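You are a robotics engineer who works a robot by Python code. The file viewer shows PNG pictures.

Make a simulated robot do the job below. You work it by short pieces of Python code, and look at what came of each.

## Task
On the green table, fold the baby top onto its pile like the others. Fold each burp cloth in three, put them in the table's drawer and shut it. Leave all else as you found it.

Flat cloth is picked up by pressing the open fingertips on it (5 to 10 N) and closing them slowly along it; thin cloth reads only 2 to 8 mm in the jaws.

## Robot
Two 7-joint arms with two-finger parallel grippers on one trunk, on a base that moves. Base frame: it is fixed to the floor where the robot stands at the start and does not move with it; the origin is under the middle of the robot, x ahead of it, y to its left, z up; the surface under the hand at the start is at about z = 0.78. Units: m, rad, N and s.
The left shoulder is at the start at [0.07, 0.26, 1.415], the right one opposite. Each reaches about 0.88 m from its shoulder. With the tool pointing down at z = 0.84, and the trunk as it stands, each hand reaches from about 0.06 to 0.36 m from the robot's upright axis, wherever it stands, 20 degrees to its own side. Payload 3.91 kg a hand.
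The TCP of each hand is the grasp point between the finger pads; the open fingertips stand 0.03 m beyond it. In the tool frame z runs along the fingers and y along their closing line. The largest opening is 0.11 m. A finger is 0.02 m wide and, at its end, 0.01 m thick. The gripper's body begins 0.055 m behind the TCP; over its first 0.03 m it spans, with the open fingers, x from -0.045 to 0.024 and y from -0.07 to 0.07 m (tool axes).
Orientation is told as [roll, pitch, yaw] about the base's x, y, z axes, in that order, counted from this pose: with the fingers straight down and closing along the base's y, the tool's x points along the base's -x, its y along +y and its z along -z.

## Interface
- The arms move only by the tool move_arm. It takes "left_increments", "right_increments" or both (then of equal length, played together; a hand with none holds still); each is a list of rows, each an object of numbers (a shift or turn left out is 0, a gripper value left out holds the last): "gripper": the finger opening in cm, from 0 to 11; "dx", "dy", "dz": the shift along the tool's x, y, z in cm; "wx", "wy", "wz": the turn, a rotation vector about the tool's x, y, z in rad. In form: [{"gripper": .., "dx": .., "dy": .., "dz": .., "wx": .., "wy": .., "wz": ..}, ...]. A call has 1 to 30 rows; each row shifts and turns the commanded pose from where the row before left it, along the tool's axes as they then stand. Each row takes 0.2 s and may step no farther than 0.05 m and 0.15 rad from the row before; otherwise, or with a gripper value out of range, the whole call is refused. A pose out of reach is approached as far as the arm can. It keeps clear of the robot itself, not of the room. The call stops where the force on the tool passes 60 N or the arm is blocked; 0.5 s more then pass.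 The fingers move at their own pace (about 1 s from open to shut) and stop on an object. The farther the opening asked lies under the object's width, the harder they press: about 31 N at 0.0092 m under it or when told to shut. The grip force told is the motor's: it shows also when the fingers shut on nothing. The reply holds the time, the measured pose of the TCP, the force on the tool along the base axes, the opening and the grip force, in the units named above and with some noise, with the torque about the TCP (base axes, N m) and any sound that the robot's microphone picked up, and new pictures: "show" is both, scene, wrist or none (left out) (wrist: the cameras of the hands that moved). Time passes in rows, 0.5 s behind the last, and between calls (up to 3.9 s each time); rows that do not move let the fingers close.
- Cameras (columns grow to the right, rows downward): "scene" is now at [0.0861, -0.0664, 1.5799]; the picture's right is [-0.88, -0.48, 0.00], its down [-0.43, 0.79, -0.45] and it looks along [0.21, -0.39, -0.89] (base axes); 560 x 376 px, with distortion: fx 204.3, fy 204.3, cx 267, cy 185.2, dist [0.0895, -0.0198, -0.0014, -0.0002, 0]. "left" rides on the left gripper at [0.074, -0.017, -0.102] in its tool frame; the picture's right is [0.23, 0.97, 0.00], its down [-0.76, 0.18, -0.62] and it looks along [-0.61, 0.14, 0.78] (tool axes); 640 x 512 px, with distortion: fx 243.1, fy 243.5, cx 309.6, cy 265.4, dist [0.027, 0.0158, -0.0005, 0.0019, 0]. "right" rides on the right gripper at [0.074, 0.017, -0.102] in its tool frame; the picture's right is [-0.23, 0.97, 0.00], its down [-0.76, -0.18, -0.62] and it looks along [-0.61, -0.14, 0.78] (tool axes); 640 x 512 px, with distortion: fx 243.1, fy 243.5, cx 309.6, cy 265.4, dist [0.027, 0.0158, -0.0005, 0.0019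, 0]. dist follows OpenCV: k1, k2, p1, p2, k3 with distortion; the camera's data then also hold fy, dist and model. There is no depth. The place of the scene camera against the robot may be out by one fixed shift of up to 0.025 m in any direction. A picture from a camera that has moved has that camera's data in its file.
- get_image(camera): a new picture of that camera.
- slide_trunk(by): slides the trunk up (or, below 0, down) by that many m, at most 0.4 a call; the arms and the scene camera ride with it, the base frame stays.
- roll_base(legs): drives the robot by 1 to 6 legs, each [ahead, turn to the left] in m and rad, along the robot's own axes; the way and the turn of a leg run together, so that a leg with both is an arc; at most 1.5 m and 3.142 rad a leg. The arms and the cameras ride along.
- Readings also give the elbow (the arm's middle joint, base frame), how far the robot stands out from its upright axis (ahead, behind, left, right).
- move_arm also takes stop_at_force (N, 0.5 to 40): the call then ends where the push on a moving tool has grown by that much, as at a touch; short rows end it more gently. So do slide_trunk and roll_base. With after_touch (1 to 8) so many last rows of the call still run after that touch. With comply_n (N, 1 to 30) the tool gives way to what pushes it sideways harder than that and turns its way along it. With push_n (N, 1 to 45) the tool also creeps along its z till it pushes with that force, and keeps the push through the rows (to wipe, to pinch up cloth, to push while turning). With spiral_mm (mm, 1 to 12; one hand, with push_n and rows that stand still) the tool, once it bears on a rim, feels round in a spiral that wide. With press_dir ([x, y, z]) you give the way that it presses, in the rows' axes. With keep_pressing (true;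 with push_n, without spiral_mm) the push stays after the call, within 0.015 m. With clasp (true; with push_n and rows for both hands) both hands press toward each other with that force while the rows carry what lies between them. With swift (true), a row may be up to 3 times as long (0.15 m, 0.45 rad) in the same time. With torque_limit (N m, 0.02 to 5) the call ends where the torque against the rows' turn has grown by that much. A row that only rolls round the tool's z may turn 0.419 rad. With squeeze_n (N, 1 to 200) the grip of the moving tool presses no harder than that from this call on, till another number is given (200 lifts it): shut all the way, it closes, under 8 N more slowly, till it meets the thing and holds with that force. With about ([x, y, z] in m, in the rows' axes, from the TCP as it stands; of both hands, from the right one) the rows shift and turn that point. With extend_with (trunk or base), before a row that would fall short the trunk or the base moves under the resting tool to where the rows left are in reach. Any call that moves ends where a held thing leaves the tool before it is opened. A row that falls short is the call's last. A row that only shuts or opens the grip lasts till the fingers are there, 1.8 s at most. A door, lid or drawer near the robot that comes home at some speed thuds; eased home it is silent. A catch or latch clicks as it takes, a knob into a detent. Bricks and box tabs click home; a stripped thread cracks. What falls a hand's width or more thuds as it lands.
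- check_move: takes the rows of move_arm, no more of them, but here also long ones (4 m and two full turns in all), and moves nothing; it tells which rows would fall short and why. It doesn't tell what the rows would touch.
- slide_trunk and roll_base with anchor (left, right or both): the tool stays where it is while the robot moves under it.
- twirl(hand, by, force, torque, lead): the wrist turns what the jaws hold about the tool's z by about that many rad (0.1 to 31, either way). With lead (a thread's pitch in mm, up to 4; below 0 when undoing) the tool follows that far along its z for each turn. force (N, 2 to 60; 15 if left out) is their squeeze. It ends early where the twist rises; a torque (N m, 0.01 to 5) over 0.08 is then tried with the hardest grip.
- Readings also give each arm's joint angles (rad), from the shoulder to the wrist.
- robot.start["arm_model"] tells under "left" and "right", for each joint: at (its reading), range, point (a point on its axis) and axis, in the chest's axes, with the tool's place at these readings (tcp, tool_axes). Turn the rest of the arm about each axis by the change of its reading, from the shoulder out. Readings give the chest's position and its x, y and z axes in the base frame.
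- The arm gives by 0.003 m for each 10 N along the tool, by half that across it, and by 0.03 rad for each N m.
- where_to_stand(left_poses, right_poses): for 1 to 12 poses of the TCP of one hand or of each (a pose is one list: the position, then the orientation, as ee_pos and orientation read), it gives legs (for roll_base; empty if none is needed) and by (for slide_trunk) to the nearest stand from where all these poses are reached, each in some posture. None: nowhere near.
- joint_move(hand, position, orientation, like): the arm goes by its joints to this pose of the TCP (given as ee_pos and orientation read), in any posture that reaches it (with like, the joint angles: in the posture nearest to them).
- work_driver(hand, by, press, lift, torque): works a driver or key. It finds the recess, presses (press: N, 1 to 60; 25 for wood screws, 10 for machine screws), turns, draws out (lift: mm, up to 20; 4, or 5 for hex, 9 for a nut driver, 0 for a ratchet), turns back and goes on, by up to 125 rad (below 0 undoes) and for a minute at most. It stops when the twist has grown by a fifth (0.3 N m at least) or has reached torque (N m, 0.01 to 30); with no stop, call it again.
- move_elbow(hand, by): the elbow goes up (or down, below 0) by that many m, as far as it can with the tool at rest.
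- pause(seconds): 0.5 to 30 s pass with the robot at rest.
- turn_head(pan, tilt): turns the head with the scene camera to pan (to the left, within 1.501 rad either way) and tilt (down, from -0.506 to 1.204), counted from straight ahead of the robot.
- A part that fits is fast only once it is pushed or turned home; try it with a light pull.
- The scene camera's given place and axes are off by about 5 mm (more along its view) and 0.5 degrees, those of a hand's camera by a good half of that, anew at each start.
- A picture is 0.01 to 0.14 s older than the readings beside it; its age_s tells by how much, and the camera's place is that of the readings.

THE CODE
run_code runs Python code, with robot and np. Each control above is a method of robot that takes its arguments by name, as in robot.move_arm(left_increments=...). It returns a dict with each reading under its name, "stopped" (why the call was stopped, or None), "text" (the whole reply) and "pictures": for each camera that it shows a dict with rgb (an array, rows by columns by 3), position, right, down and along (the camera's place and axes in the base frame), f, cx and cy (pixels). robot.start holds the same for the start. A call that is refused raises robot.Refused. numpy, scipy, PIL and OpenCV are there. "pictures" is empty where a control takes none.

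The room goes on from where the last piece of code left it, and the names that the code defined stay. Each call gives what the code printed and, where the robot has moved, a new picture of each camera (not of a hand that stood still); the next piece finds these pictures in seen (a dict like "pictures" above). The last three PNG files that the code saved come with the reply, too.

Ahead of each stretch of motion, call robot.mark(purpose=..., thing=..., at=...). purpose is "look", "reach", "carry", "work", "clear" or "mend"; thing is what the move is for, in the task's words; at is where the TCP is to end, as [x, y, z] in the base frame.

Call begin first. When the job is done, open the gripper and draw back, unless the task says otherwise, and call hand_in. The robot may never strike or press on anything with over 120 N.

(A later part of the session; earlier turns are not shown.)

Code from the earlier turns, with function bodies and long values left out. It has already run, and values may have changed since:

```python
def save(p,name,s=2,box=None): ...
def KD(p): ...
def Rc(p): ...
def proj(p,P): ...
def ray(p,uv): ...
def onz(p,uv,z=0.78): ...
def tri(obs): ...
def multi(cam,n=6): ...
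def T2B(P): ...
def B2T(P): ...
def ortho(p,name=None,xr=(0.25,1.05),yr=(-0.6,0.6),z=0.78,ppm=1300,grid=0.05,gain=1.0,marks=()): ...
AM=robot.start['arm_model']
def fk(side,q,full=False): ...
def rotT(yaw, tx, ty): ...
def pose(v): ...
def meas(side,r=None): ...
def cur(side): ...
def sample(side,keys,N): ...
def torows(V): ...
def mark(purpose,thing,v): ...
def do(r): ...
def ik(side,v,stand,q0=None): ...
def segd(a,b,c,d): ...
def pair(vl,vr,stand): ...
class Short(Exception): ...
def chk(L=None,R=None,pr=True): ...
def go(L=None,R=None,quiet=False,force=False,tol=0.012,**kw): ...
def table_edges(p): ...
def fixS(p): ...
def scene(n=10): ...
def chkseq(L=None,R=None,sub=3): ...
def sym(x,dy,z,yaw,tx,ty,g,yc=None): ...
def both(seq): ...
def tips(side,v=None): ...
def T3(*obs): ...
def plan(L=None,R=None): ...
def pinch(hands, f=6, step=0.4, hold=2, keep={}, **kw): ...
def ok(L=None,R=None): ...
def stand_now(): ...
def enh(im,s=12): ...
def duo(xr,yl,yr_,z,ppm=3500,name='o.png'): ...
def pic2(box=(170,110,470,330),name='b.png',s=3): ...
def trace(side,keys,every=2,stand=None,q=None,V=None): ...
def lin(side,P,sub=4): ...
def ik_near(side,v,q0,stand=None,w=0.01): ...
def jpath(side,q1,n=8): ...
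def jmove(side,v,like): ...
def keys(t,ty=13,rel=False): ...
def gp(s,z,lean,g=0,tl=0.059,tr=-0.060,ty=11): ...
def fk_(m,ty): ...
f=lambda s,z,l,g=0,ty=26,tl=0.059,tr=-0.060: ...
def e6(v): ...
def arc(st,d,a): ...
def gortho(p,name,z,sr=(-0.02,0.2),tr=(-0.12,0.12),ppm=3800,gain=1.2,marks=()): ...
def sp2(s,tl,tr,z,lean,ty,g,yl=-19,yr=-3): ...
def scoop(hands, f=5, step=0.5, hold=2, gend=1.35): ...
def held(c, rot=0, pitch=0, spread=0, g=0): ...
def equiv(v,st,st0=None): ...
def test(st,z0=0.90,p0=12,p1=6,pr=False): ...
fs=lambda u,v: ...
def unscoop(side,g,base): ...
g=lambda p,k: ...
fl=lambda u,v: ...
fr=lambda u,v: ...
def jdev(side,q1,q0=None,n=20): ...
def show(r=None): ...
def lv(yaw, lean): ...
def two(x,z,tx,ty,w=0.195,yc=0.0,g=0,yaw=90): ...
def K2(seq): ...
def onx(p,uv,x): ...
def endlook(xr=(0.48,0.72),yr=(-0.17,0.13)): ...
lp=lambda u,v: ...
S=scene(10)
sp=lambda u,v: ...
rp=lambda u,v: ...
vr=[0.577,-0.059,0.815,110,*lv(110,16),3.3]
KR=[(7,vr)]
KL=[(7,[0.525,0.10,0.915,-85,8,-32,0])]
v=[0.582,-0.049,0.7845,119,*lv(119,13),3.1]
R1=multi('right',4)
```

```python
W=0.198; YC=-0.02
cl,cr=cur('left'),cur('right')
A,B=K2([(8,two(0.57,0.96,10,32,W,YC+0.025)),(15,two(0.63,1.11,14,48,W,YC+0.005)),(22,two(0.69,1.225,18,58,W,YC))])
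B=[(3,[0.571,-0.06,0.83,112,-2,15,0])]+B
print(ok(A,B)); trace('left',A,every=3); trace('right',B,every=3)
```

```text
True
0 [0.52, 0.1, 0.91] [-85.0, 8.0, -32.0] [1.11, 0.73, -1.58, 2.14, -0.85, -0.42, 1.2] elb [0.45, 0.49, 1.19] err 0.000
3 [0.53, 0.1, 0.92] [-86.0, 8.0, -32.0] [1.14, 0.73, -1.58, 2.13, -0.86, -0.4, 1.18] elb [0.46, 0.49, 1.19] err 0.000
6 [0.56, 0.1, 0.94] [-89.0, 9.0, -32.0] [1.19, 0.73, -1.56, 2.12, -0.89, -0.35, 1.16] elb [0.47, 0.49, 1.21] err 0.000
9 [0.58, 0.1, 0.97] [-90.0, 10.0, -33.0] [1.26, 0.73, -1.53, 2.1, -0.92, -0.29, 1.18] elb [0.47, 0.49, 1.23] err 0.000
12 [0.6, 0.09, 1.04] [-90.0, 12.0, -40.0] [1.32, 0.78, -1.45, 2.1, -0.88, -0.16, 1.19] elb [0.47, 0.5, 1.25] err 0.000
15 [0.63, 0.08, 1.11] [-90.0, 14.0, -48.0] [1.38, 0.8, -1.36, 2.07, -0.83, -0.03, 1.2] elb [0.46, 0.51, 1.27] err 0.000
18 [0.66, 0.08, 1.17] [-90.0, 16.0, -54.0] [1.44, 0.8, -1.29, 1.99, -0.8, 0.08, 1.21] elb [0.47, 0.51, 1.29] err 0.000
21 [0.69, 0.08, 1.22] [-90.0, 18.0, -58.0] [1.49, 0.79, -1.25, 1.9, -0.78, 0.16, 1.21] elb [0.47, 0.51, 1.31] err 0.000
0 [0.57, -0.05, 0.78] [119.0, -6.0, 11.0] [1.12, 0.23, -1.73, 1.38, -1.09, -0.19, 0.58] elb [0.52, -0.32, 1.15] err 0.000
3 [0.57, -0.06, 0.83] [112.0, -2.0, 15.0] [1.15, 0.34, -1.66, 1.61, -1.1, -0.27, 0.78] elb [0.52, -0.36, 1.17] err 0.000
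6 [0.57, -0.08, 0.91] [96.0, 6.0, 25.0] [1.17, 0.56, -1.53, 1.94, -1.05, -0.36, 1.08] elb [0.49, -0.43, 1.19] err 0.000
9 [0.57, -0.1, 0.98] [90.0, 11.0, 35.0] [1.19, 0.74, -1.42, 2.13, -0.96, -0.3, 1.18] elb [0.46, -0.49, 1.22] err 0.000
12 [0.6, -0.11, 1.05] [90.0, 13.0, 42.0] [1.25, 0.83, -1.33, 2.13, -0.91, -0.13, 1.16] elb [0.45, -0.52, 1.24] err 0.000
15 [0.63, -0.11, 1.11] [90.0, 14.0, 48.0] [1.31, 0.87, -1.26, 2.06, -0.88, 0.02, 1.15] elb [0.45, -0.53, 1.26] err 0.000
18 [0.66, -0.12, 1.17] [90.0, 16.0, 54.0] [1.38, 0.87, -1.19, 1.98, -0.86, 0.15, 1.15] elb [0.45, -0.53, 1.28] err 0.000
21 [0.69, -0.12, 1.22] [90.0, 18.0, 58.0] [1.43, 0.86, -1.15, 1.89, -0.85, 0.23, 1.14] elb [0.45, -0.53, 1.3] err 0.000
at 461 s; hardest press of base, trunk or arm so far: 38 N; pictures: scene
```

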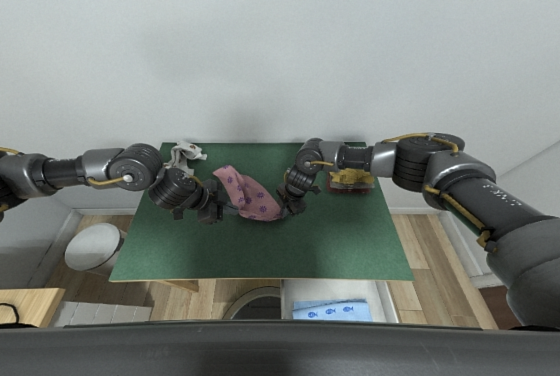

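```python
A,B=K2([(8,two(0.57,0.96,10,28,W,YC+0.025)),(15,two(0.63,1.11,14,38,W,YC+0.005)),(22,two(0.69,1.21,18,45,W,YC))])
B=[(3,[0.571,-0.06,0.83,112,-2,15,0])]+B
print(ok(A,B))
A2,B2=K2([(27,two(0.645,1.172,18,44,W,YC)),(31,two(0.57,1.148,18,43,W,YC)),(35,two(0.49,1.075,18,40,W,YC)),(38,two(0.448,1.016,18,36,W,YC)),(44,two(0.57,0.90,15,28,W,YC)),(50,two(0.47,0.80,20,25,W,YC))])
trace('left',A+A2,every=4); trace('right',B+B2,every=4)
```

```text
True
needs 50 rows
0 [0.52, 0.1, 0.91] [-85.0, 8.0, -32.0] [1.11, 0.73, -1.58, 2.14, -0.85, -0.42, 1.2] elb [0.45, 0.49, 1.19] err 0.000
4 [0.54, 0.1, 0.93] [-87.0, 9.0, -30.0] [1.17, 0.71, -1.58, 2.13, -0.91, -0.4, 1.22] elb [0.47, 0.48, 1.2] err 0.000
8 [0.57, 0.1, 0.96] [-90.0, 10.0, -28.0] [1.28, 0.68, -1.56, 2.11, -0.99, -0.34, 1.25] elb [0.48, 0.47, 1.23] err 0.000
12 [0.6, 0.09, 1.04] [-90.0, 12.0, -33.0] [1.41, 0.7, -1.48, 2.11, -1.01, -0.2, 1.31] elb [0.49, 0.48, 1.27] err 0.000
16 [0.64, 0.08, 1.13] [-90.0, 15.0, -39.0] [1.52, 0.72, -1.38, 2.05, -1.0, -0.05, 1.32] elb [0.49, 0.49, 1.31] err 0.000
20 [0.68, 0.08, 1.2] [-90.0, 17.0, -44.0] [1.6, 0.7, -1.32, 1.92, -0.99, 0.07, 1.28] elb [0.49, 0.48, 1.34] err 0.000
24 [0.68, 0.08, 1.2] [-90.0, 18.0, -45.0] [1.59, 0.71, -1.31, 1.93, -0.98, 0.06, 1.28] elb [0.49, 0.48, 1.34] err 0.000
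28 [0.63, 0.08, 1.17] [-90.0, 18.0, -44.0] [1.54, 0.76, -1.33, 2.14, -0.96, -0.07, 1.38] elb [0.48, 0.5, 1.32] err 0.000
32 [0.55, 0.08, 1.14] [-90.0, 18.0, -43.0] [1.5, 0.79, -1.36, 2.43, -0.98, -0.26, 1.57] elb [0.47, 0.51, 1.31] err 0.000
36 [0.47, 0.08, 1.06] [-90.0, 18.0, -39.0] [1.95, 0.51, -2.55, 2.51, 0.0, -0.56, 1.29] elb [0.51, 0.43, 1.42] err 0.022
40 [0.48, 0.08, 0.98] [-90.0, 17.0, -33.0] [1.75, 0.42, -2.55, 2.46, -0.02, -0.8, 1.25] elb [0.54, 0.4, 1.36] err 0.000
44 [0.57, 0.08, 0.9] [-90.0, 15.0, -28.0] [1.69, 0.32, -2.57, 2.05, -0.08, -0.48, 1.32] elb [0.55, 0.36, 1.34] err 0.000
48 [0.5, 0.08, 0.82] [-90.0, 19.0, -25.0] [1.38, 0.31, -2.57, 2.07, 0.05, -0.82, 1.09] elb [0.54, 0.36, 1.23] err 0.000
needs 50 rows
0 [0.57, -0.05, 0.78] [119.0, -6.0, 11.0] [1.12, 0.23, -1.73, 1.38, -1.09, -0.19, 0.58] elb [0.52, -0.32, 1.15] err 0.000
4 [0.57, -0.06, 0.85] [108.0, 0.0, 17.0] [1.16, 0.39, -1.63, 1.71, -1.1, -0.31, 0.88] elb [0.52, -0.38, 1.18] err 0.000
8 [0.57, -0.09, 0.96] [90.0, 10.0, 28.0] [1.22, 0.65, -1.47, 2.1, -1.06, -0.36, 1.26] elb [0.49, -0.47, 1.21] err 0.000
12 [0.6, -0.11, 1.05] [90.0, 13.0, 34.0] [1.35, 0.76, -1.36, 2.15, -1.06, -0.18, 1.29] elb [0.47, -0.5, 1.26] err 0.000
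16 [0.64, -0.12, 1.13] [90.0, 15.0, 39.0] [1.46, 0.79, -1.28, 2.06, -1.06, -0.01, 1.26] elb [0.47, -0.51, 1.3] err 0.000
20 [0.68, -0.12, 1.2] [90.0, 17.0, 44.0] [1.54, 0.78, -1.22, 1.92, -1.06, 0.12, 1.21] elb [0.47, -0.51, 1.32] err 0.000
24 [0.68, -0.12, 1.2] [90.0, 18.0, 45.0] [1.53, 0.79, -1.21, 1.93, -1.04, 0.11, 1.21] elb [0.47, -0.51, 1.32] err 0.000
28 [0.63, -0.12, 1.17] [90.0, 18.0, 44.0] [1.47, 0.86, -1.22, 2.14, -1.01, 0.0, 1.3] elb [0.45, -0.53, 1.3] err 0.000
32 [0.55, -0.12, 1.14] [90.0, 18.0, 43.0] [1.42, 0.92, -1.24, 2.44, -1.01, -0.17, 1.47] elb [0.44, -0.54, 1.29] err 0.000
36 [0.47, -0.12, 1.06] [90.0, 18.0, 39.0] [1.96, 0.71, -2.57, 2.51, -0.05, -0.43, 1.16] elb [0.47, -0.5, 1.41] err 0.025
40 [0.48, -0.12, 0.98] [90.0, 17.0, 33.0] [1.74, 0.6, -2.57, 2.48, -0.02, -0.72, 1.09] elb [0.51, -0.46, 1.35] err 0.000
44 [0.57, -0.12, 0.9] [90.0, 15.0, 28.0] [1.68, 0.46, -2.56, 2.07, -0.08, -0.44, 1.2] elb [0.53, -0.41, 1.33] err 0.000
48 [0.5, -0.12, 0.82] [90.0, 19.0, 25.0] [1.36, 0.46, -2.57, 2.09, 0.11, -0.77, 0.92] elb [0.52, -0.41, 1.22] err 0.000
at 461 s; hardest press of base, trunk or arm so far: 38 N; pictures: scene
```

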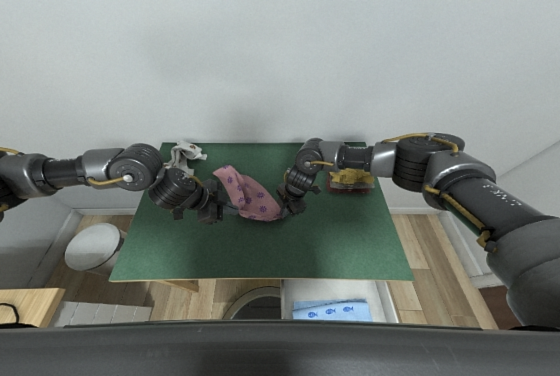

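```python
A,B=K2([(8,two(0.57,0.96,10,28,W,YC+0.025)),(15,two(0.64,1.11,14,39,W,YC+0.005)),(22,two(0.715,1.22,18,48,W,YC))])
B=[(3,[0.571,-0.06,0.83,112,-2,15,0])]+B
mark('work','spread the pink burp cloth',A[-1][1])
go(A,B)
do(robot.pause(seconds=0.8))
S=scene(8); save(S,'s.png',7,box=(190,70,360,220)); pic2(box=(100,0,540,330),s=2)
```

```text
t 466.2 stopped: None | stand [0.115, -0.0, 0.0, 1.322]
  left tip [0.716, 0.079, 1.22] ang [-90.0, 18.0, -48.0] w 0.0018 gf 30.7 F [1.1, -0.2, -0.4] q [1.6, 0.7, -1.3, 1.78, -0.95, 0.15, 1.2] elb [0.5, 0.48, 1.34]
  right tip [0.716, -0.119, 1.217] ang [90.0, 17.0, 48.0] w 0.0022 gf 31.3 F [0.0, 0.8, -0.5] q [1.54, 0.74, -1.2, 1.75, -1.04, 0.2, 1.11] elb [0.48, -0.5, 1.32]
t 467.3 stopped: None | stand [0.115, -0.0, 0.0, 1.322]
  left tip [0.716, 0.079, 1.219] ang [-90.0, 18.0, -48.0] w 0.0018 gf 31.1 F [1.1, -0.2, -0.6] q [1.6, 0.7, -1.3, 1.78, -0.95, 0.15, 1.2] elb [0.5, 0.48, 1.34]
  right tip [0.716, -0.119, 1.217] ang [90.0, 17.0, 48.0] w 0.0022 gf 30.6 F [0.1, 0.8, -0.7] q [1.54, 0.74, -1.2, 1.75, -1.04, 0.2, 1.11] elb [0.48, -0.5, 1.32]
at 470 s; hardest press of base, trunk or arm so far: 38 N; pictures: scene, right, left, s.png, b.png
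```

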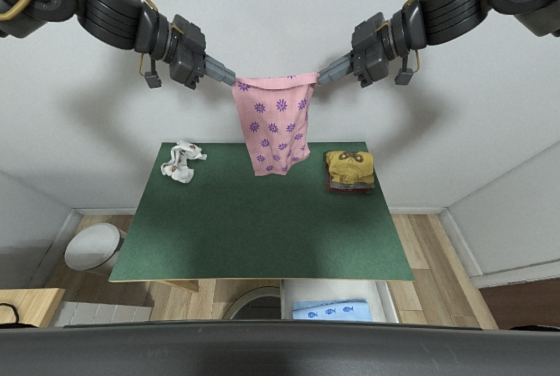

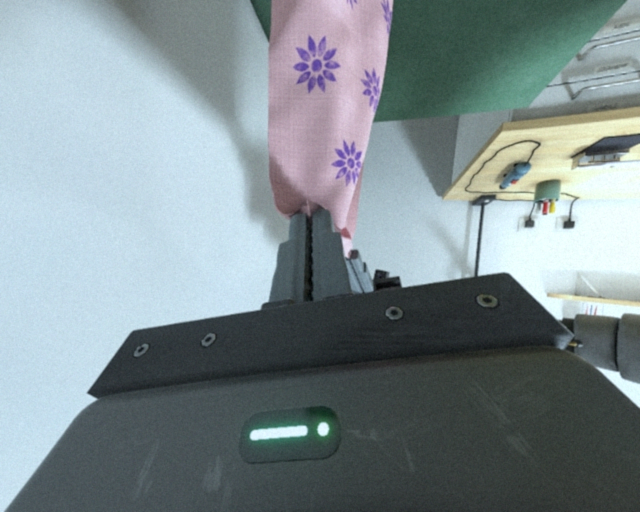

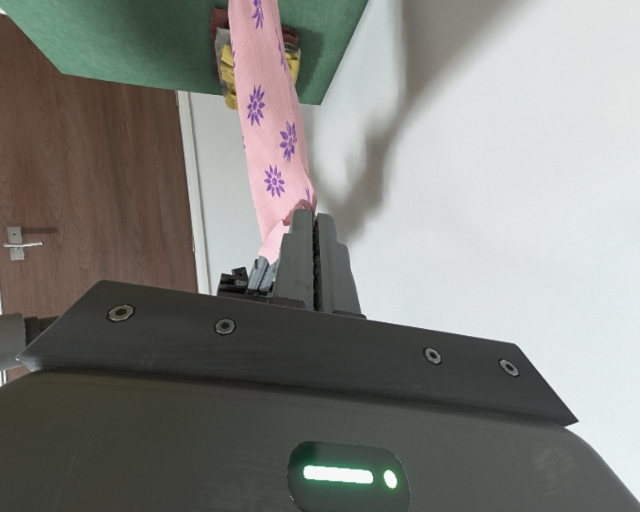

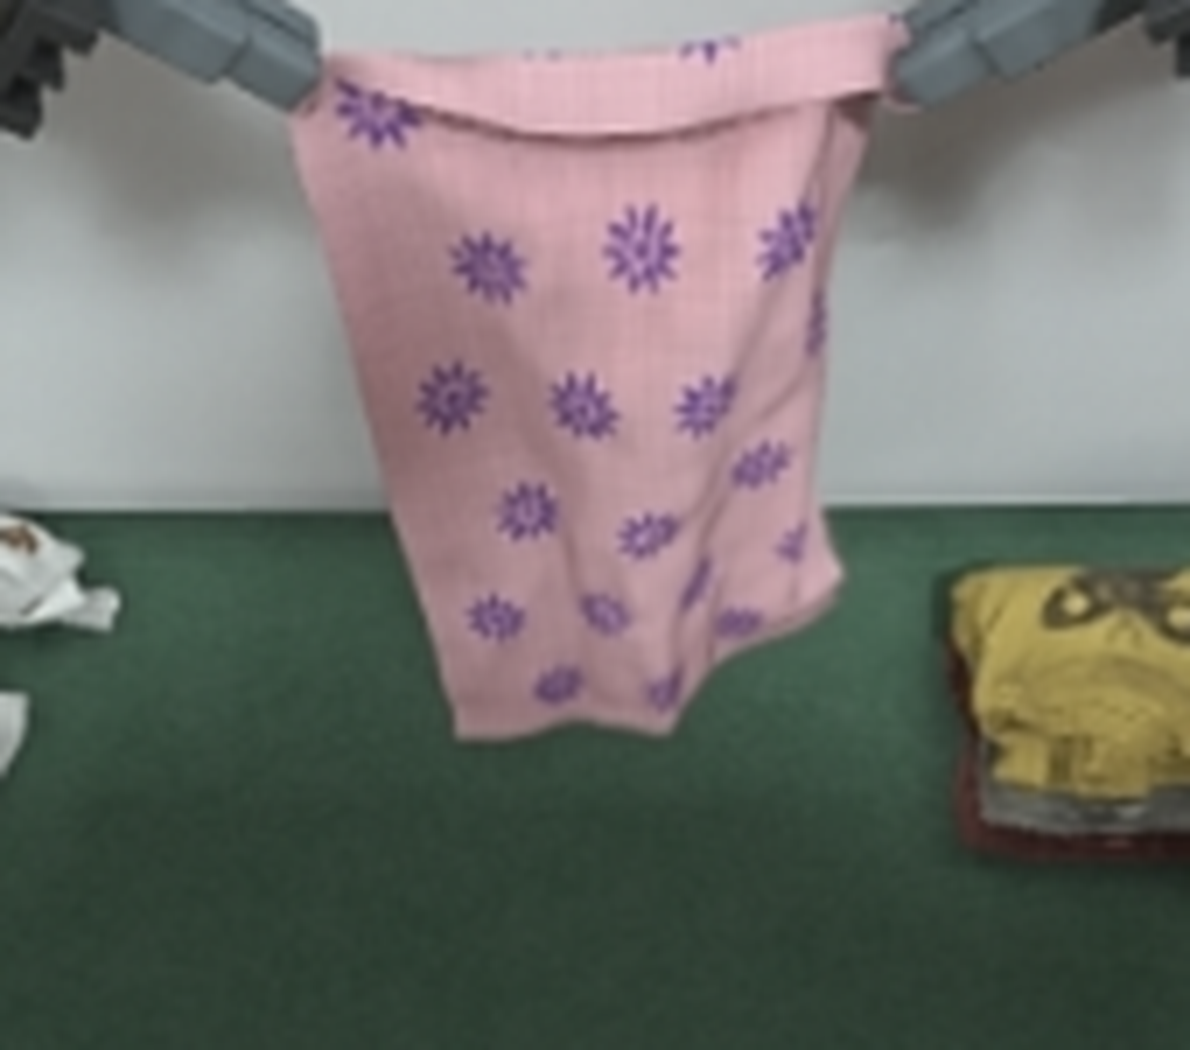

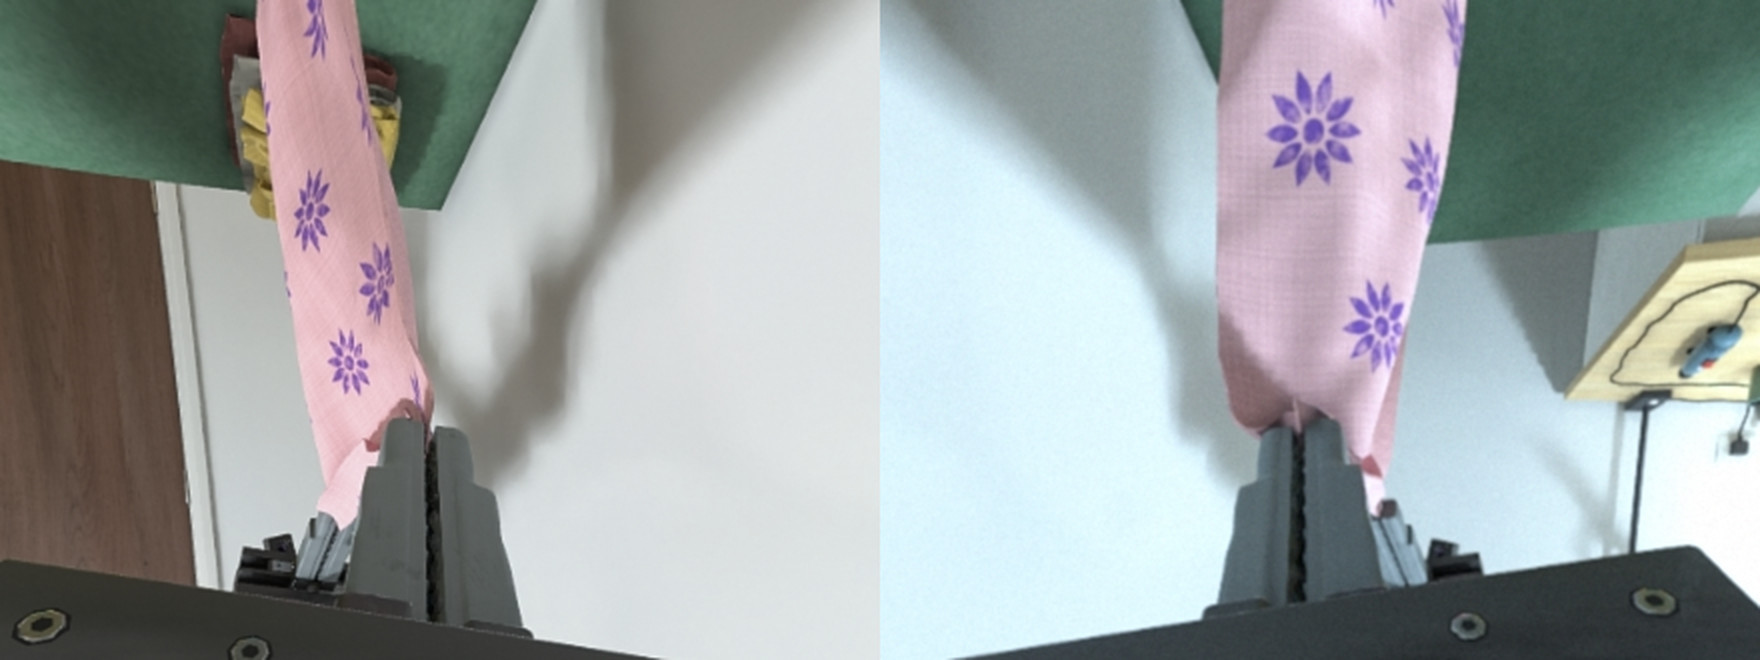

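```python
sp=lambda u,v:(190+u/7-0.43,70+v/7-0.43)
for x in (0.69,0.705,0.72): print(x,onx(S,[sp(457,738),sp(668,735),sp(843,575),sp(292,118),sp(870,120),sp(600,55),sp(600,135)],x).tolist())
L1=multi('left',3);R1=multi('right',3)
print('L fl',T3((S,sp(490,268)),(L1,(288,141))),T3((S,sp(452,400)),(L1,(259,13))))
print(onx(S,[sp(378,115),sp(490,268),sp(452,400),sp(527,511),sp(495,617),sp(557,685)],0.71))
```

```text
0.69 [[0.69, 0.059, 0.87], [0.69, -0.055, 0.871], [0.69, -0.126, 0.996], [0.69, 0.094, 1.216], [0.69, -0.094, 1.214], [0.69, -0.005, 1.236], [0.69, -0.006, 1.21]]
0.705 [[0.705, 0.06, 0.849], [0.705, -0.057, 0.851], [0.705, -0.13, 0.98], [0.705, 0.097, 1.206], [0.705, -0.098, 1.204], [0.705, -0.006, 1.227], [0.705, -0.007, 1.2]]
0.72 [[0.72, 0.061, 0.828], [0.72, -0.059, 0.83], [0.72, -0.135, 0.963], [0.72, 0.1, 1.197], [0.72, -0.102, 1.195], [0.72, -0.007, 1.219], [0.72, -0.008, 1.191]]
L fl (array([0.718, 0.032, 1.14 ]), [[0.1, -0.4], [-0.8, -1.2]]) (array([0.705, 0.054, 1.078]), [[-1.3, 2.3], [6.9, 15.1]])
[[0.71  0.069 1.204]
 [0.71  0.032 1.145]
 [0.71  0.05  1.082]
 [0.71  0.02  1.018]
 [0.71  0.036 0.945]
 [0.71  0.005 0.89 ]]
at 470 s; hardest press of base, trunk or arm so far: 38 N; pictures: none, as the robot has not moved
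```

```python
W=0.203
seq=[(3,two(0.712,1.19,17,48,0.201,YC)),(6,two(0.67,1.170,15,47,W,YC)),(10,two(0.595,1.146,10,47,W,YC)),(15,two(0.515,1.075,5,45,W,YC)),(18,two(0.487,1.042,3,43,W,YC))]
A,B=K2(seq); trace('left',A,every=3)
mark('work','fold the pink burp cloth in three',A[-1][1])
go(A,B)
S=scene(8); save(S,'s.png',7,box=(190,140,360,280)); L1,R1=endlook(xr=(0.44,0.70),yr=(-0.18,0.14))
```

```text
0 [0.72, 0.08, 1.22] [-90.0, 18.0, -48.0] [1.6, 0.69, -1.3, 1.77, -0.95, 0.15, 1.19] elb [0.5, 0.48, 1.34] err 0.000
3 [0.71, 0.08, 1.19] [-90.0, 17.0, -48.0] [1.55, 0.7, -1.32, 1.79, -0.92, 0.13, 1.16] elb [0.49, 0.48, 1.32] err 0.000
6 [0.67, 0.08, 1.17] [-90.0, 15.0, -47.0] [1.52, 0.74, -1.32, 1.94, -0.92, 0.08, 1.24] elb [0.48, 0.49, 1.31] err 0.000
9 [0.61, 0.08, 1.15] [-90.0, 11.0, -47.0] [1.48, 0.79, -1.32, 2.11, -0.92, 0.05, 1.35] elb [0.47, 0.51, 1.3] err 0.000
12 [0.56, 0.08, 1.12] [-90.0, 8.0, -47.0] [1.42, 0.83, -1.34, 2.26, -0.9, -0.01, 1.41] elb [0.46, 0.52, 1.29] err 0.000
15 [0.52, 0.08, 1.08] [-90.0, 5.0, -45.0] [1.33, 0.84, -1.39, 2.36, -0.89, -0.12, 1.42] elb [0.45, 0.52, 1.26] err 0.000
18 [0.49, 0.08, 1.04] [-90.0, 3.0, -43.0] [1.27, 0.82, -1.43, 2.4, -0.9, -0.19, 1.41] elb [0.45, 0.52, 1.24] err 0.000
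t 473.6 stopped: None | stand [0.115, -0.0, 0.0, 1.321]
  left tip [0.487, 0.082, 1.042] ang [-90.0, 3.0, -43.0] w 0.0018 gf 30.7 F [1.1, -0.4, -0.6] q [1.25, 0.83, -1.41, 2.41, -0.91, -0.2, 1.42] elb [0.45, 0.52, 1.24]
  right tip [0.488, -0.121, 1.041] ang [90.0, 3.0, 43.0] w 0.0022 gf 30.9 F [0.0, 0.8, -0.3] q [1.16, 0.93, -1.28, 2.4, -0.96, -0.11, 1.32] elb [0.41, -0.55, 1.23]
at 474 s; hardest press of base, trunk or arm so far: 38 N; pictures: scene, right, left, s.png, o.png
```

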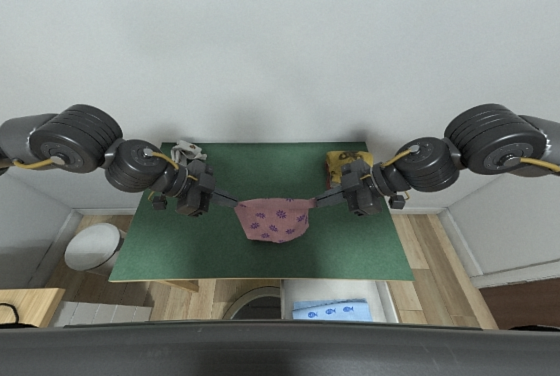

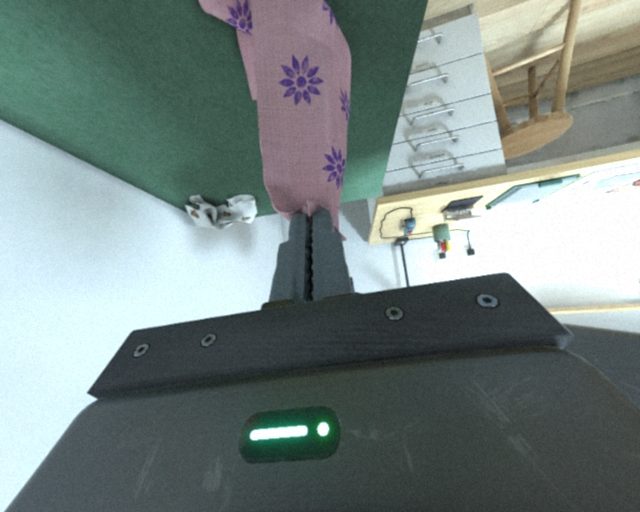

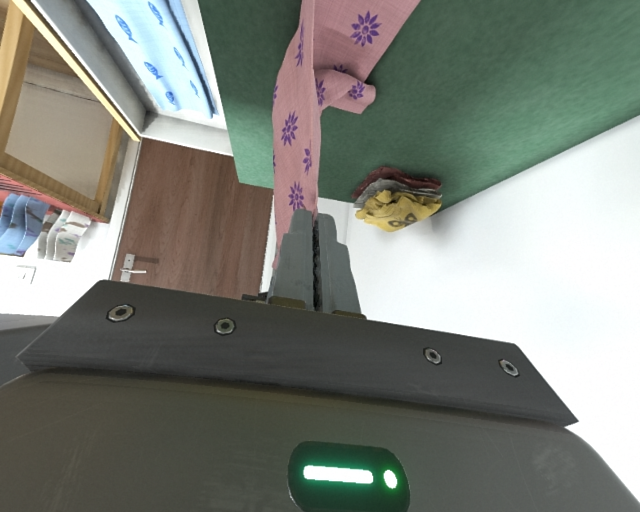

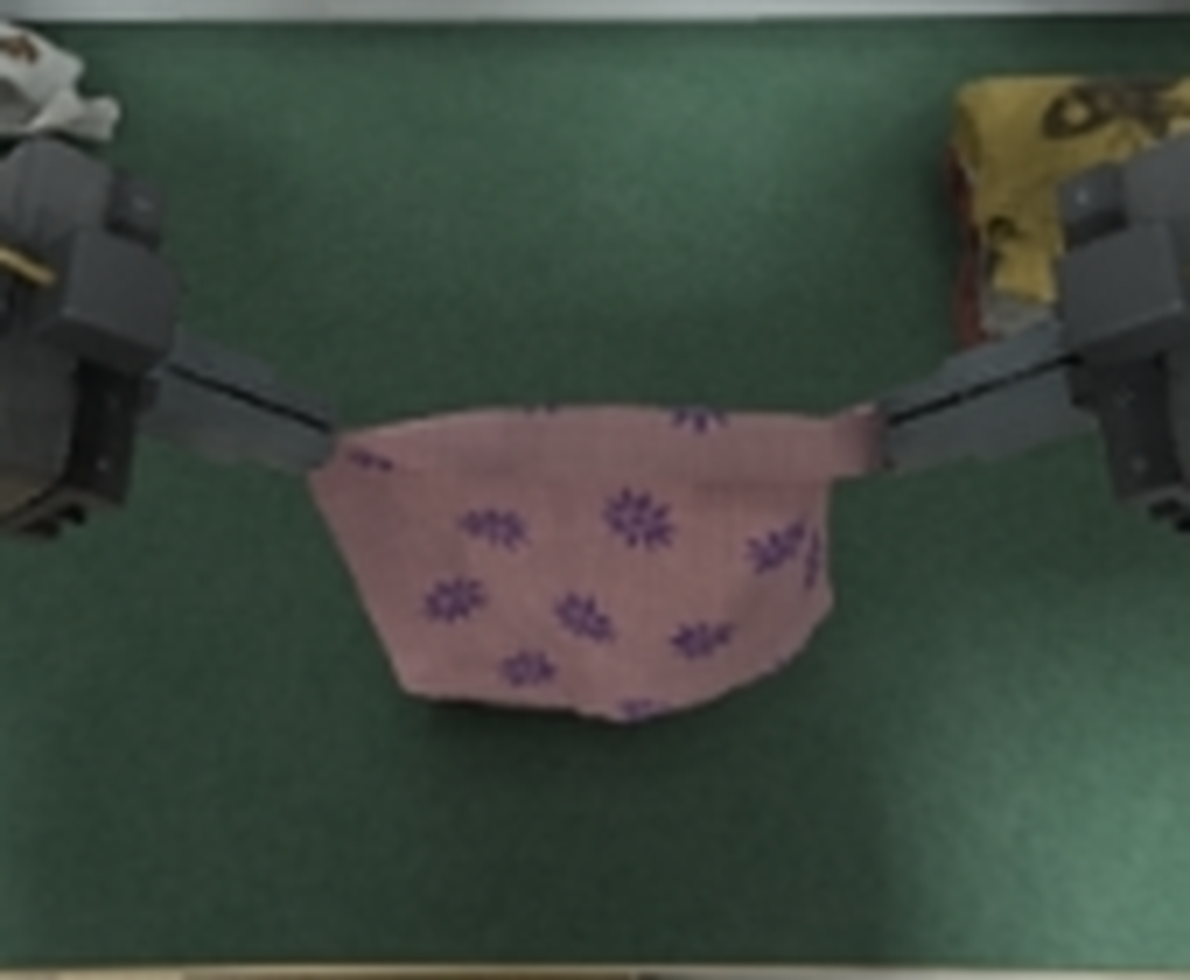

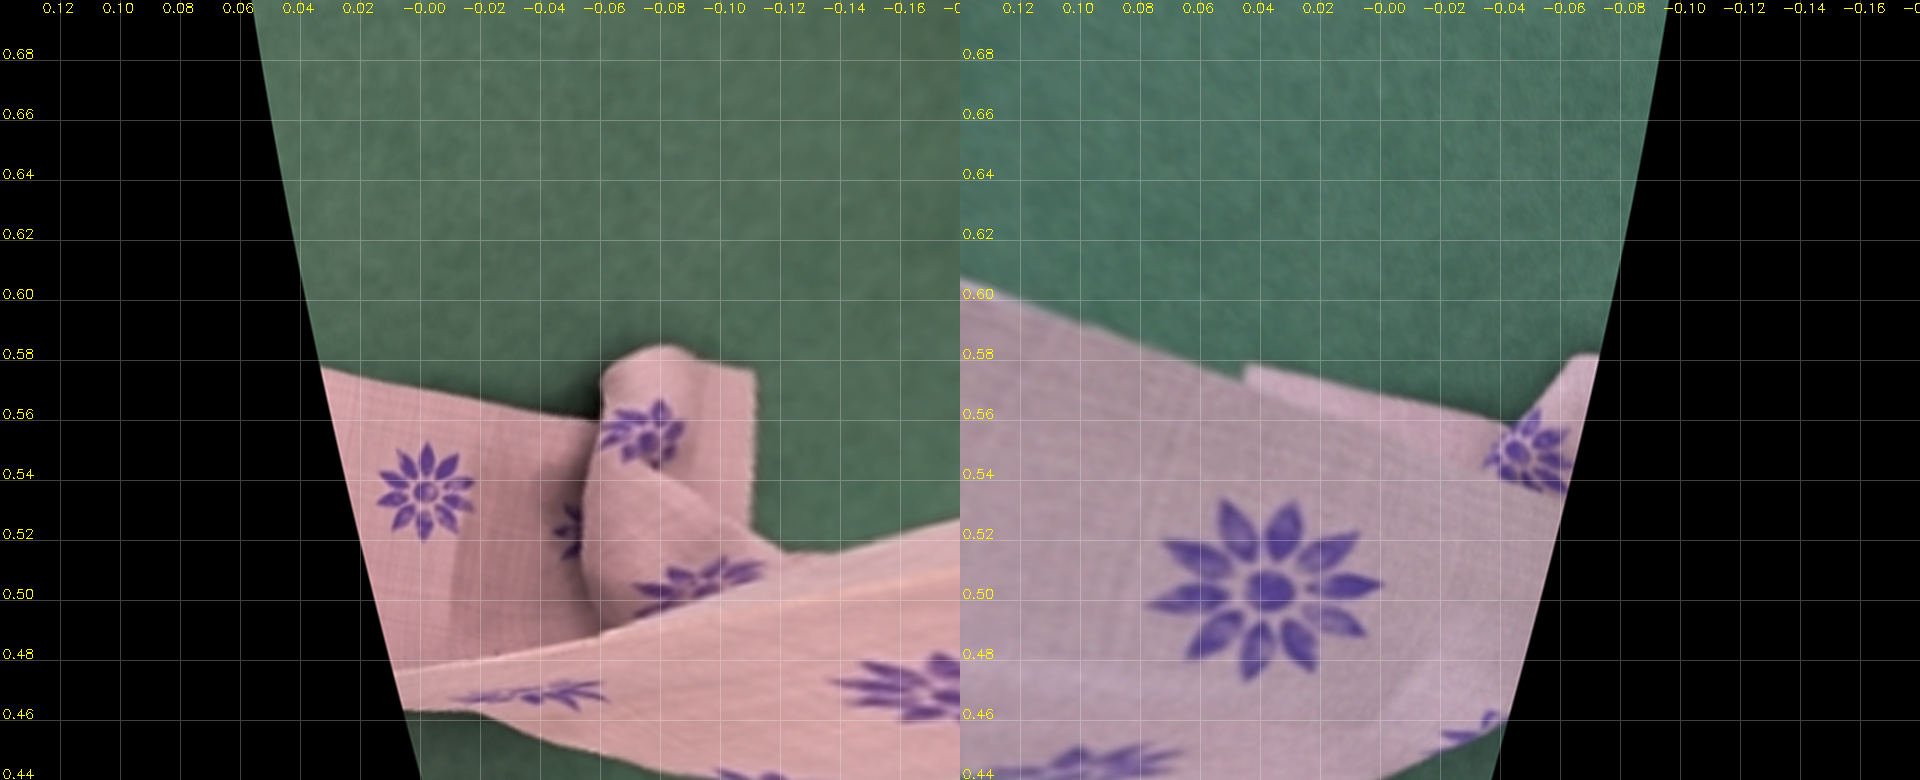

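```python
def two2(x,z,tx,tyl,tyr,w=None,yc=None,g=0):
    w=W if w is None else w; yc=YC if yc is None else yc
    return [x,yc+w/2,z,-90,tx,-tyl,g],[x,yc-w/2,z,90,tx,tyr,g]
seq=[(6,two2(0.56,1.13,4,32,30)),(12,two2(0.66,1.20,8,22,17)),(15,two2(0.705,1.205,10,19,13))]
A,B=K2(seq); print(ok(A,B))
seq2=[(18,two2(0.70,1.18,10,19,13)),(21,two2(0.66,1.167,8,19,13)),(25,two2(0.595,1.146,5,19,13)),(30,two2(0.515,1.075,0,19,15)),(33,two2(0.487,1.042,0,19,15))]
A2,B2=K2(seq2); trace('left',A+A2,every=3); trace('right',B+B2,every=3); print(AM['right']['range'])
```

```text
True
needs 33 rows
0 [0.49, 0.08, 1.04] [-90.0, 3.0, -43.0] [1.26, 0.82, -1.41, 2.4, -0.91, -0.19, 1.41] elb [0.45, 0.52, 1.24] err 0.000
3 [0.51, 0.08, 1.08] [-90.0, 3.0, -39.0] [1.41, 0.76, -1.4, 2.36, -1.02, -0.09, 1.54] elb [0.48, 0.5, 1.28] err 0.000
6 [0.56, 0.08, 1.13] [-90.0, 4.0, -32.0] [1.61, 0.66, -1.38, 2.21, -1.16, 0.08, 1.61] elb [0.5, 0.47, 1.34] err 0.000
9 [0.61, 0.08, 1.17] [-90.0, 6.0, -27.0] [1.75, 0.56, -1.4, 2.0, -1.27, 0.19, 1.54] elb [0.51, 0.44, 1.39] err 0.000
12 [0.66, 0.08, 1.2] [-90.0, 8.0, -22.0] [1.84, 0.47, -1.45, 1.77, -1.34, 0.23, 1.4] elb [0.52, 0.4, 1.42] err 0.000
15 [0.7, 0.08, 1.2] [-90.0, 10.0, -19.0] [1.88, 0.39, -1.52, 1.56, -1.36, 0.23, 1.26] elb [0.53, 0.37, 1.43] err 0.000
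18 [0.7, 0.08, 1.18] [-90.0, 10.0, -19.0] [1.83, 0.4, -1.52, 1.62, -1.33, 0.19, 1.28] elb [0.53, 0.38, 1.42] err 0.000
21 [0.66, 0.08, 1.17] [-90.0, 8.0, -19.0] [1.81, 0.44, -1.5, 1.78, -1.34, 0.17, 1.41] elb [0.53, 0.39, 1.41] err 0.000
24 [0.61, 0.08, 1.15] [-90.0, 6.0, -19.0] [1.78, 0.47, -1.47, 1.97, -1.34, 0.16, 1.56] elb [0.53, 0.41, 1.4] err 0.000
27 [0.56, 0.08, 1.12] [-90.0, 3.0, -19.0] [1.72, 0.49, -1.47, 2.14, -1.32, 0.13, 1.7] elb [0.53, 0.41, 1.38] err 0.000
30 [0.52, 0.08, 1.08] [-90.0, 0.0, -19.0] [1.63, 0.49, -1.51, 2.27, -1.28, 0.03, 1.8] elb [0.53, 0.41, 1.34] err 0.000
33 [0.49, 0.08, 1.04] [-90.0, 0.0, -19.0] [1.56, 0.48, -1.55, 2.36, -1.28, -0.09, 1.87] elb [0.53, 0.41, 1.32] err 0.000
needs 33 rows
0 [0.49, -0.12, 1.04] [90.0, 3.0, 43.0] [1.16, 0.94, -1.28, 2.4, -0.96, -0.11, 1.32] elb [0.41, -0.55, 1.23] err 0.000
3 [0.51, -0.12, 1.08] [90.0, 4.0, 38.0] [1.33, 0.87, -1.27, 2.37, -1.09, -0.03, 1.47] elb [0.45, -0.53, 1.27] err 0.000
6 [0.56, -0.12, 1.13] [90.0, 4.0, 30.0] [1.56, 0.73, -1.27, 2.22, -1.28, 0.13, 1.55] elb [0.49, -0.49, 1.33] err 0.000
9 [0.61, -0.12, 1.17] [90.0, 6.0, 23.0] [1.71, 0.61, -1.31, 2.01, -1.41, 0.21, 1.48] elb [0.51, -0.45, 1.38] err 0.000
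12 [0.66, -0.12, 1.2] [90.0, 8.0, 17.0] [1.84, 0.5, -1.42, 1.77, -1.47, 0.23, 1.34] elb [0.52, -0.41, 1.42] err 0.000
15 [0.7, -0.12, 1.2] [90.0, 10.0, 13.0] [1.9, 0.4, -1.53, 1.56, -1.47, 0.22, 1.21] elb [0.53, -0.38, 1.44] err 0.000
18 [0.7, -0.12, 1.18] [90.0, 10.0, 13.0] [1.85, 0.42, -1.53, 1.61, -1.44, 0.18, 1.24] elb [0.53, -0.39, 1.42] err 0.000
21 [0.66, -0.12, 1.17] [90.0, 8.0, 13.0] [1.83, 0.46, -1.5, 1.78, -1.45, 0.18, 1.37] elb [0.52, -0.4, 1.41] err 0.000
24 [0.61, -0.12, 1.15] [90.0, 6.0, 13.0] [1.8, 0.5, -1.47, 1.97, -1.45, 0.19, 1.52] elb [0.52, -0.41, 1.4] err 0.000
27 [0.56, -0.12, 1.12] [90.0, 3.0, 14.0] [1.74, 0.53, -1.46, 2.16, -1.41, 0.17, 1.67] elb [0.52, -0.43, 1.38] err 0.000
30 [0.52, -0.12, 1.08] [90.0, 0.0, 15.0] [1.64, 0.55, -1.49, 2.3, -1.36, 0.07, 1.77] elb [0.52, -0.43, 1.35] err 0.000
33 [0.49, -0.12, 1.04] [90.0, 0.0, 15.0] [1.57, 0.54, -1.53, 2.39, -1.35, -0.04, 1.85] elb [0.52, -0.43, 1.32] err 0.000
[[-1.15192, 2.96706], [-0.40143, 2.56563], [-2.56563, 2.56563], [0.03491, 2.51327], [-1.46608, 1.46608], [-2.00713, 2.00713], [-3.00197, 3.00197]]
at 474 s; hardest press of base, trunk or arm so far: 38 N; pictures: scene
```

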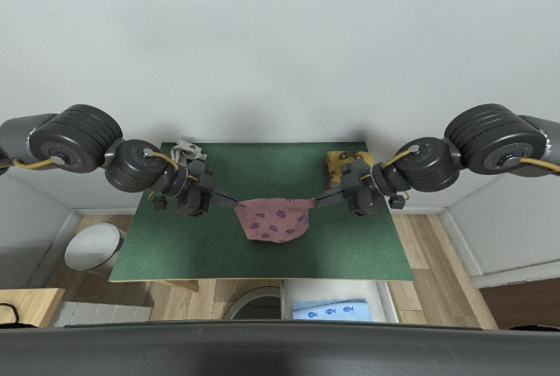

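```python
seq=[(6,two2(0.56,1.13,4,32,30)),(12,two2(0.66,1.195,8,22,18)),(15,two2(0.708,1.20,10,19,14))]
A,B=K2(seq)
mark('mend','pink burp cloth, pleat in the first third',A[-1][1])
go(A,B)
S=scene(8); save(S,'s.png',7,box=(190,70,360,220)); pic2(box=(100,0,540,330),s=2)
```

```text
t 477.6 stopped: None | stand [0.115, -0.0, 0.0, 1.321]
  left tip [0.709, 0.081, 1.2] ang [-90.0, 10.0, -19.0] w 0.0018 gf 31.5 F [0.0, -0.5, -0.4] q [1.94, 0.39, -1.66, 1.59, -1.23, 0.29, 1.3] elb [0.52, 0.37, 1.45]
  right tip [0.707, -0.122, 1.2] ang [90.0, 10.0, 14.0] w 0.0022 gf 31.2 F [0.1, 0.8, -0.6] q [2.02, 0.41, -1.78, 1.6, -1.23, 0.33, 1.27] elb [0.51, -0.39, 1.47]
at 481 s; hardest press of base, trunk or arm so far: 38 N; pictures: scene, right, left, s.png, b.png
```

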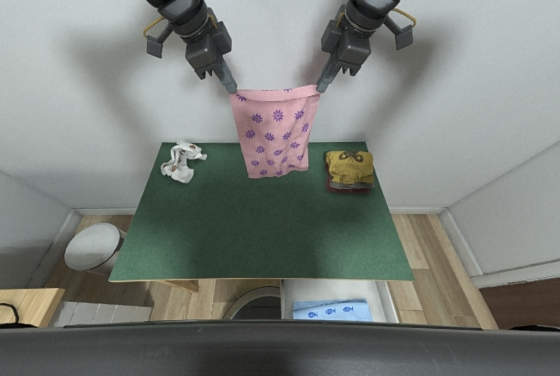

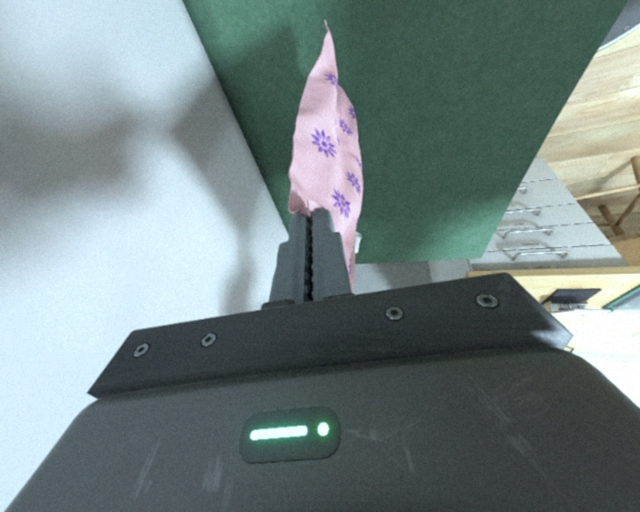

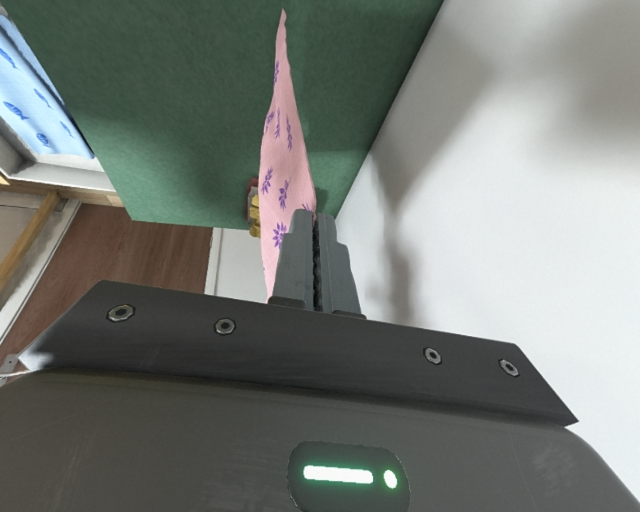

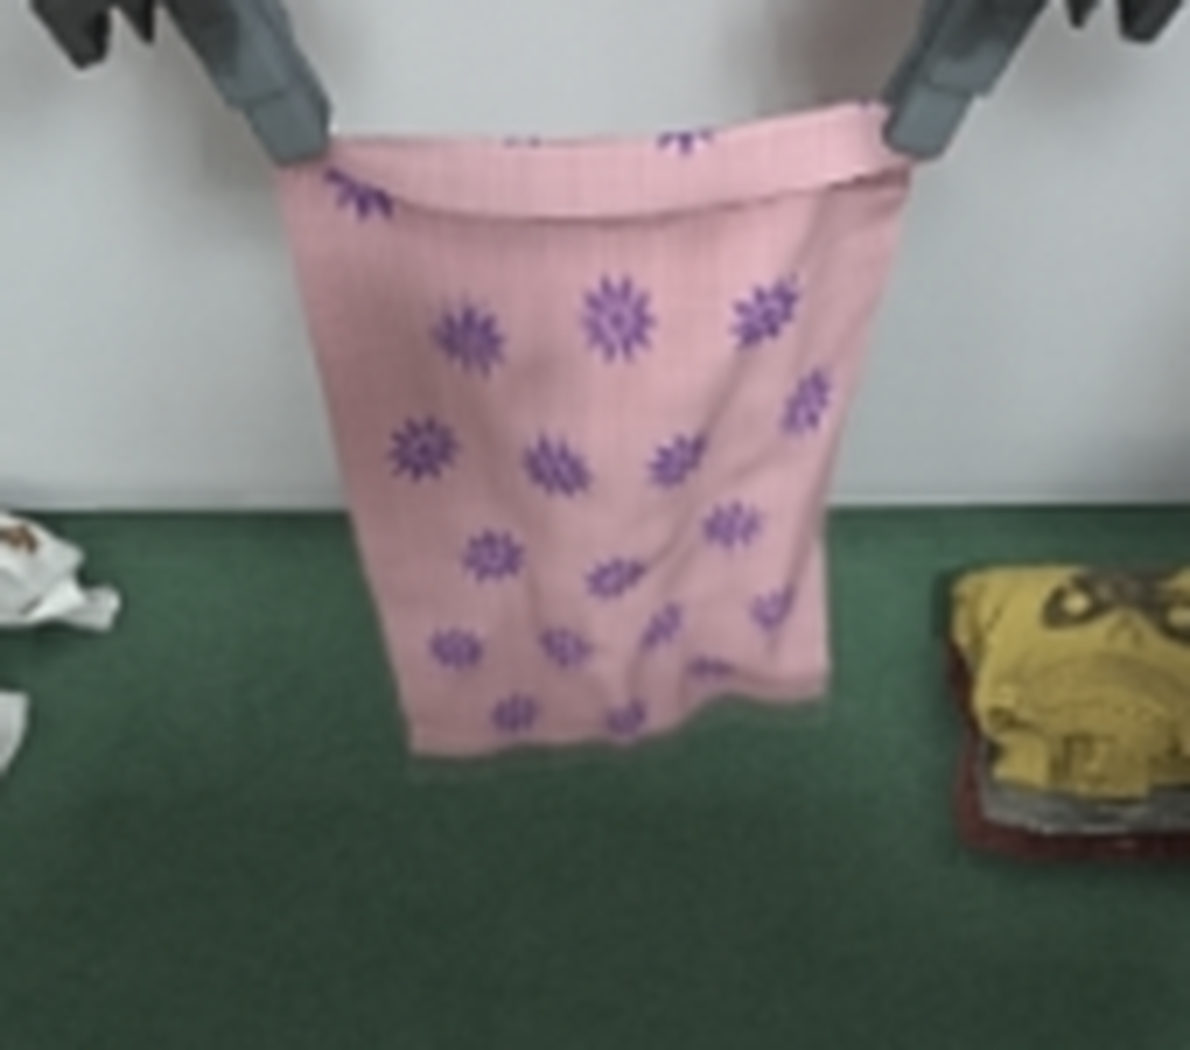

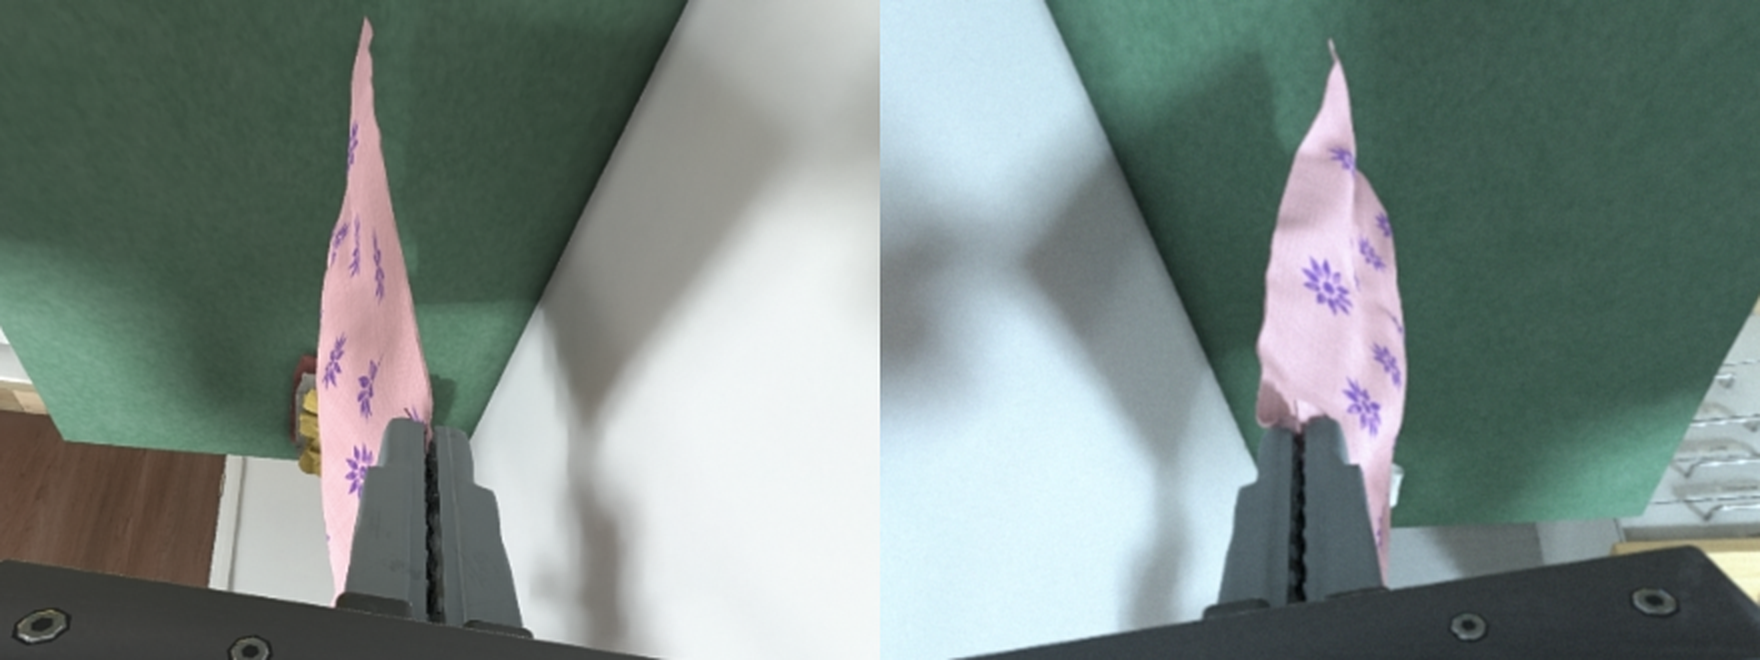

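```python
S=scene(2); L1=multi('left',1);R1=multi('right',1)
save(S,'s.png',7,box=(190,70,360,220))
sp=lambda u,v:(190+u/7-0.43,70+v/7-0.43)
print(T3((S,sp(412,755)),(L1,(283,10))),T3((S,sp(828,695)),(R1,(325,20))))
save(L1,'l.png',3,box=(200,0,400,250)); save(R1,'r.png',3,box=(220,0,420,250))
```

```text
(array([0.705, 0.084, 0.834]), [[0.5, -0.3], [-0.6, -2.7]]) (array([ 0.722, -0.148,  0.861]), [[0.7, 0.4], [-0.9, 3.4]])
at 481 s; hardest press of base, trunk or arm so far: 38 N; pictures: s.png, l.png, r.png
```

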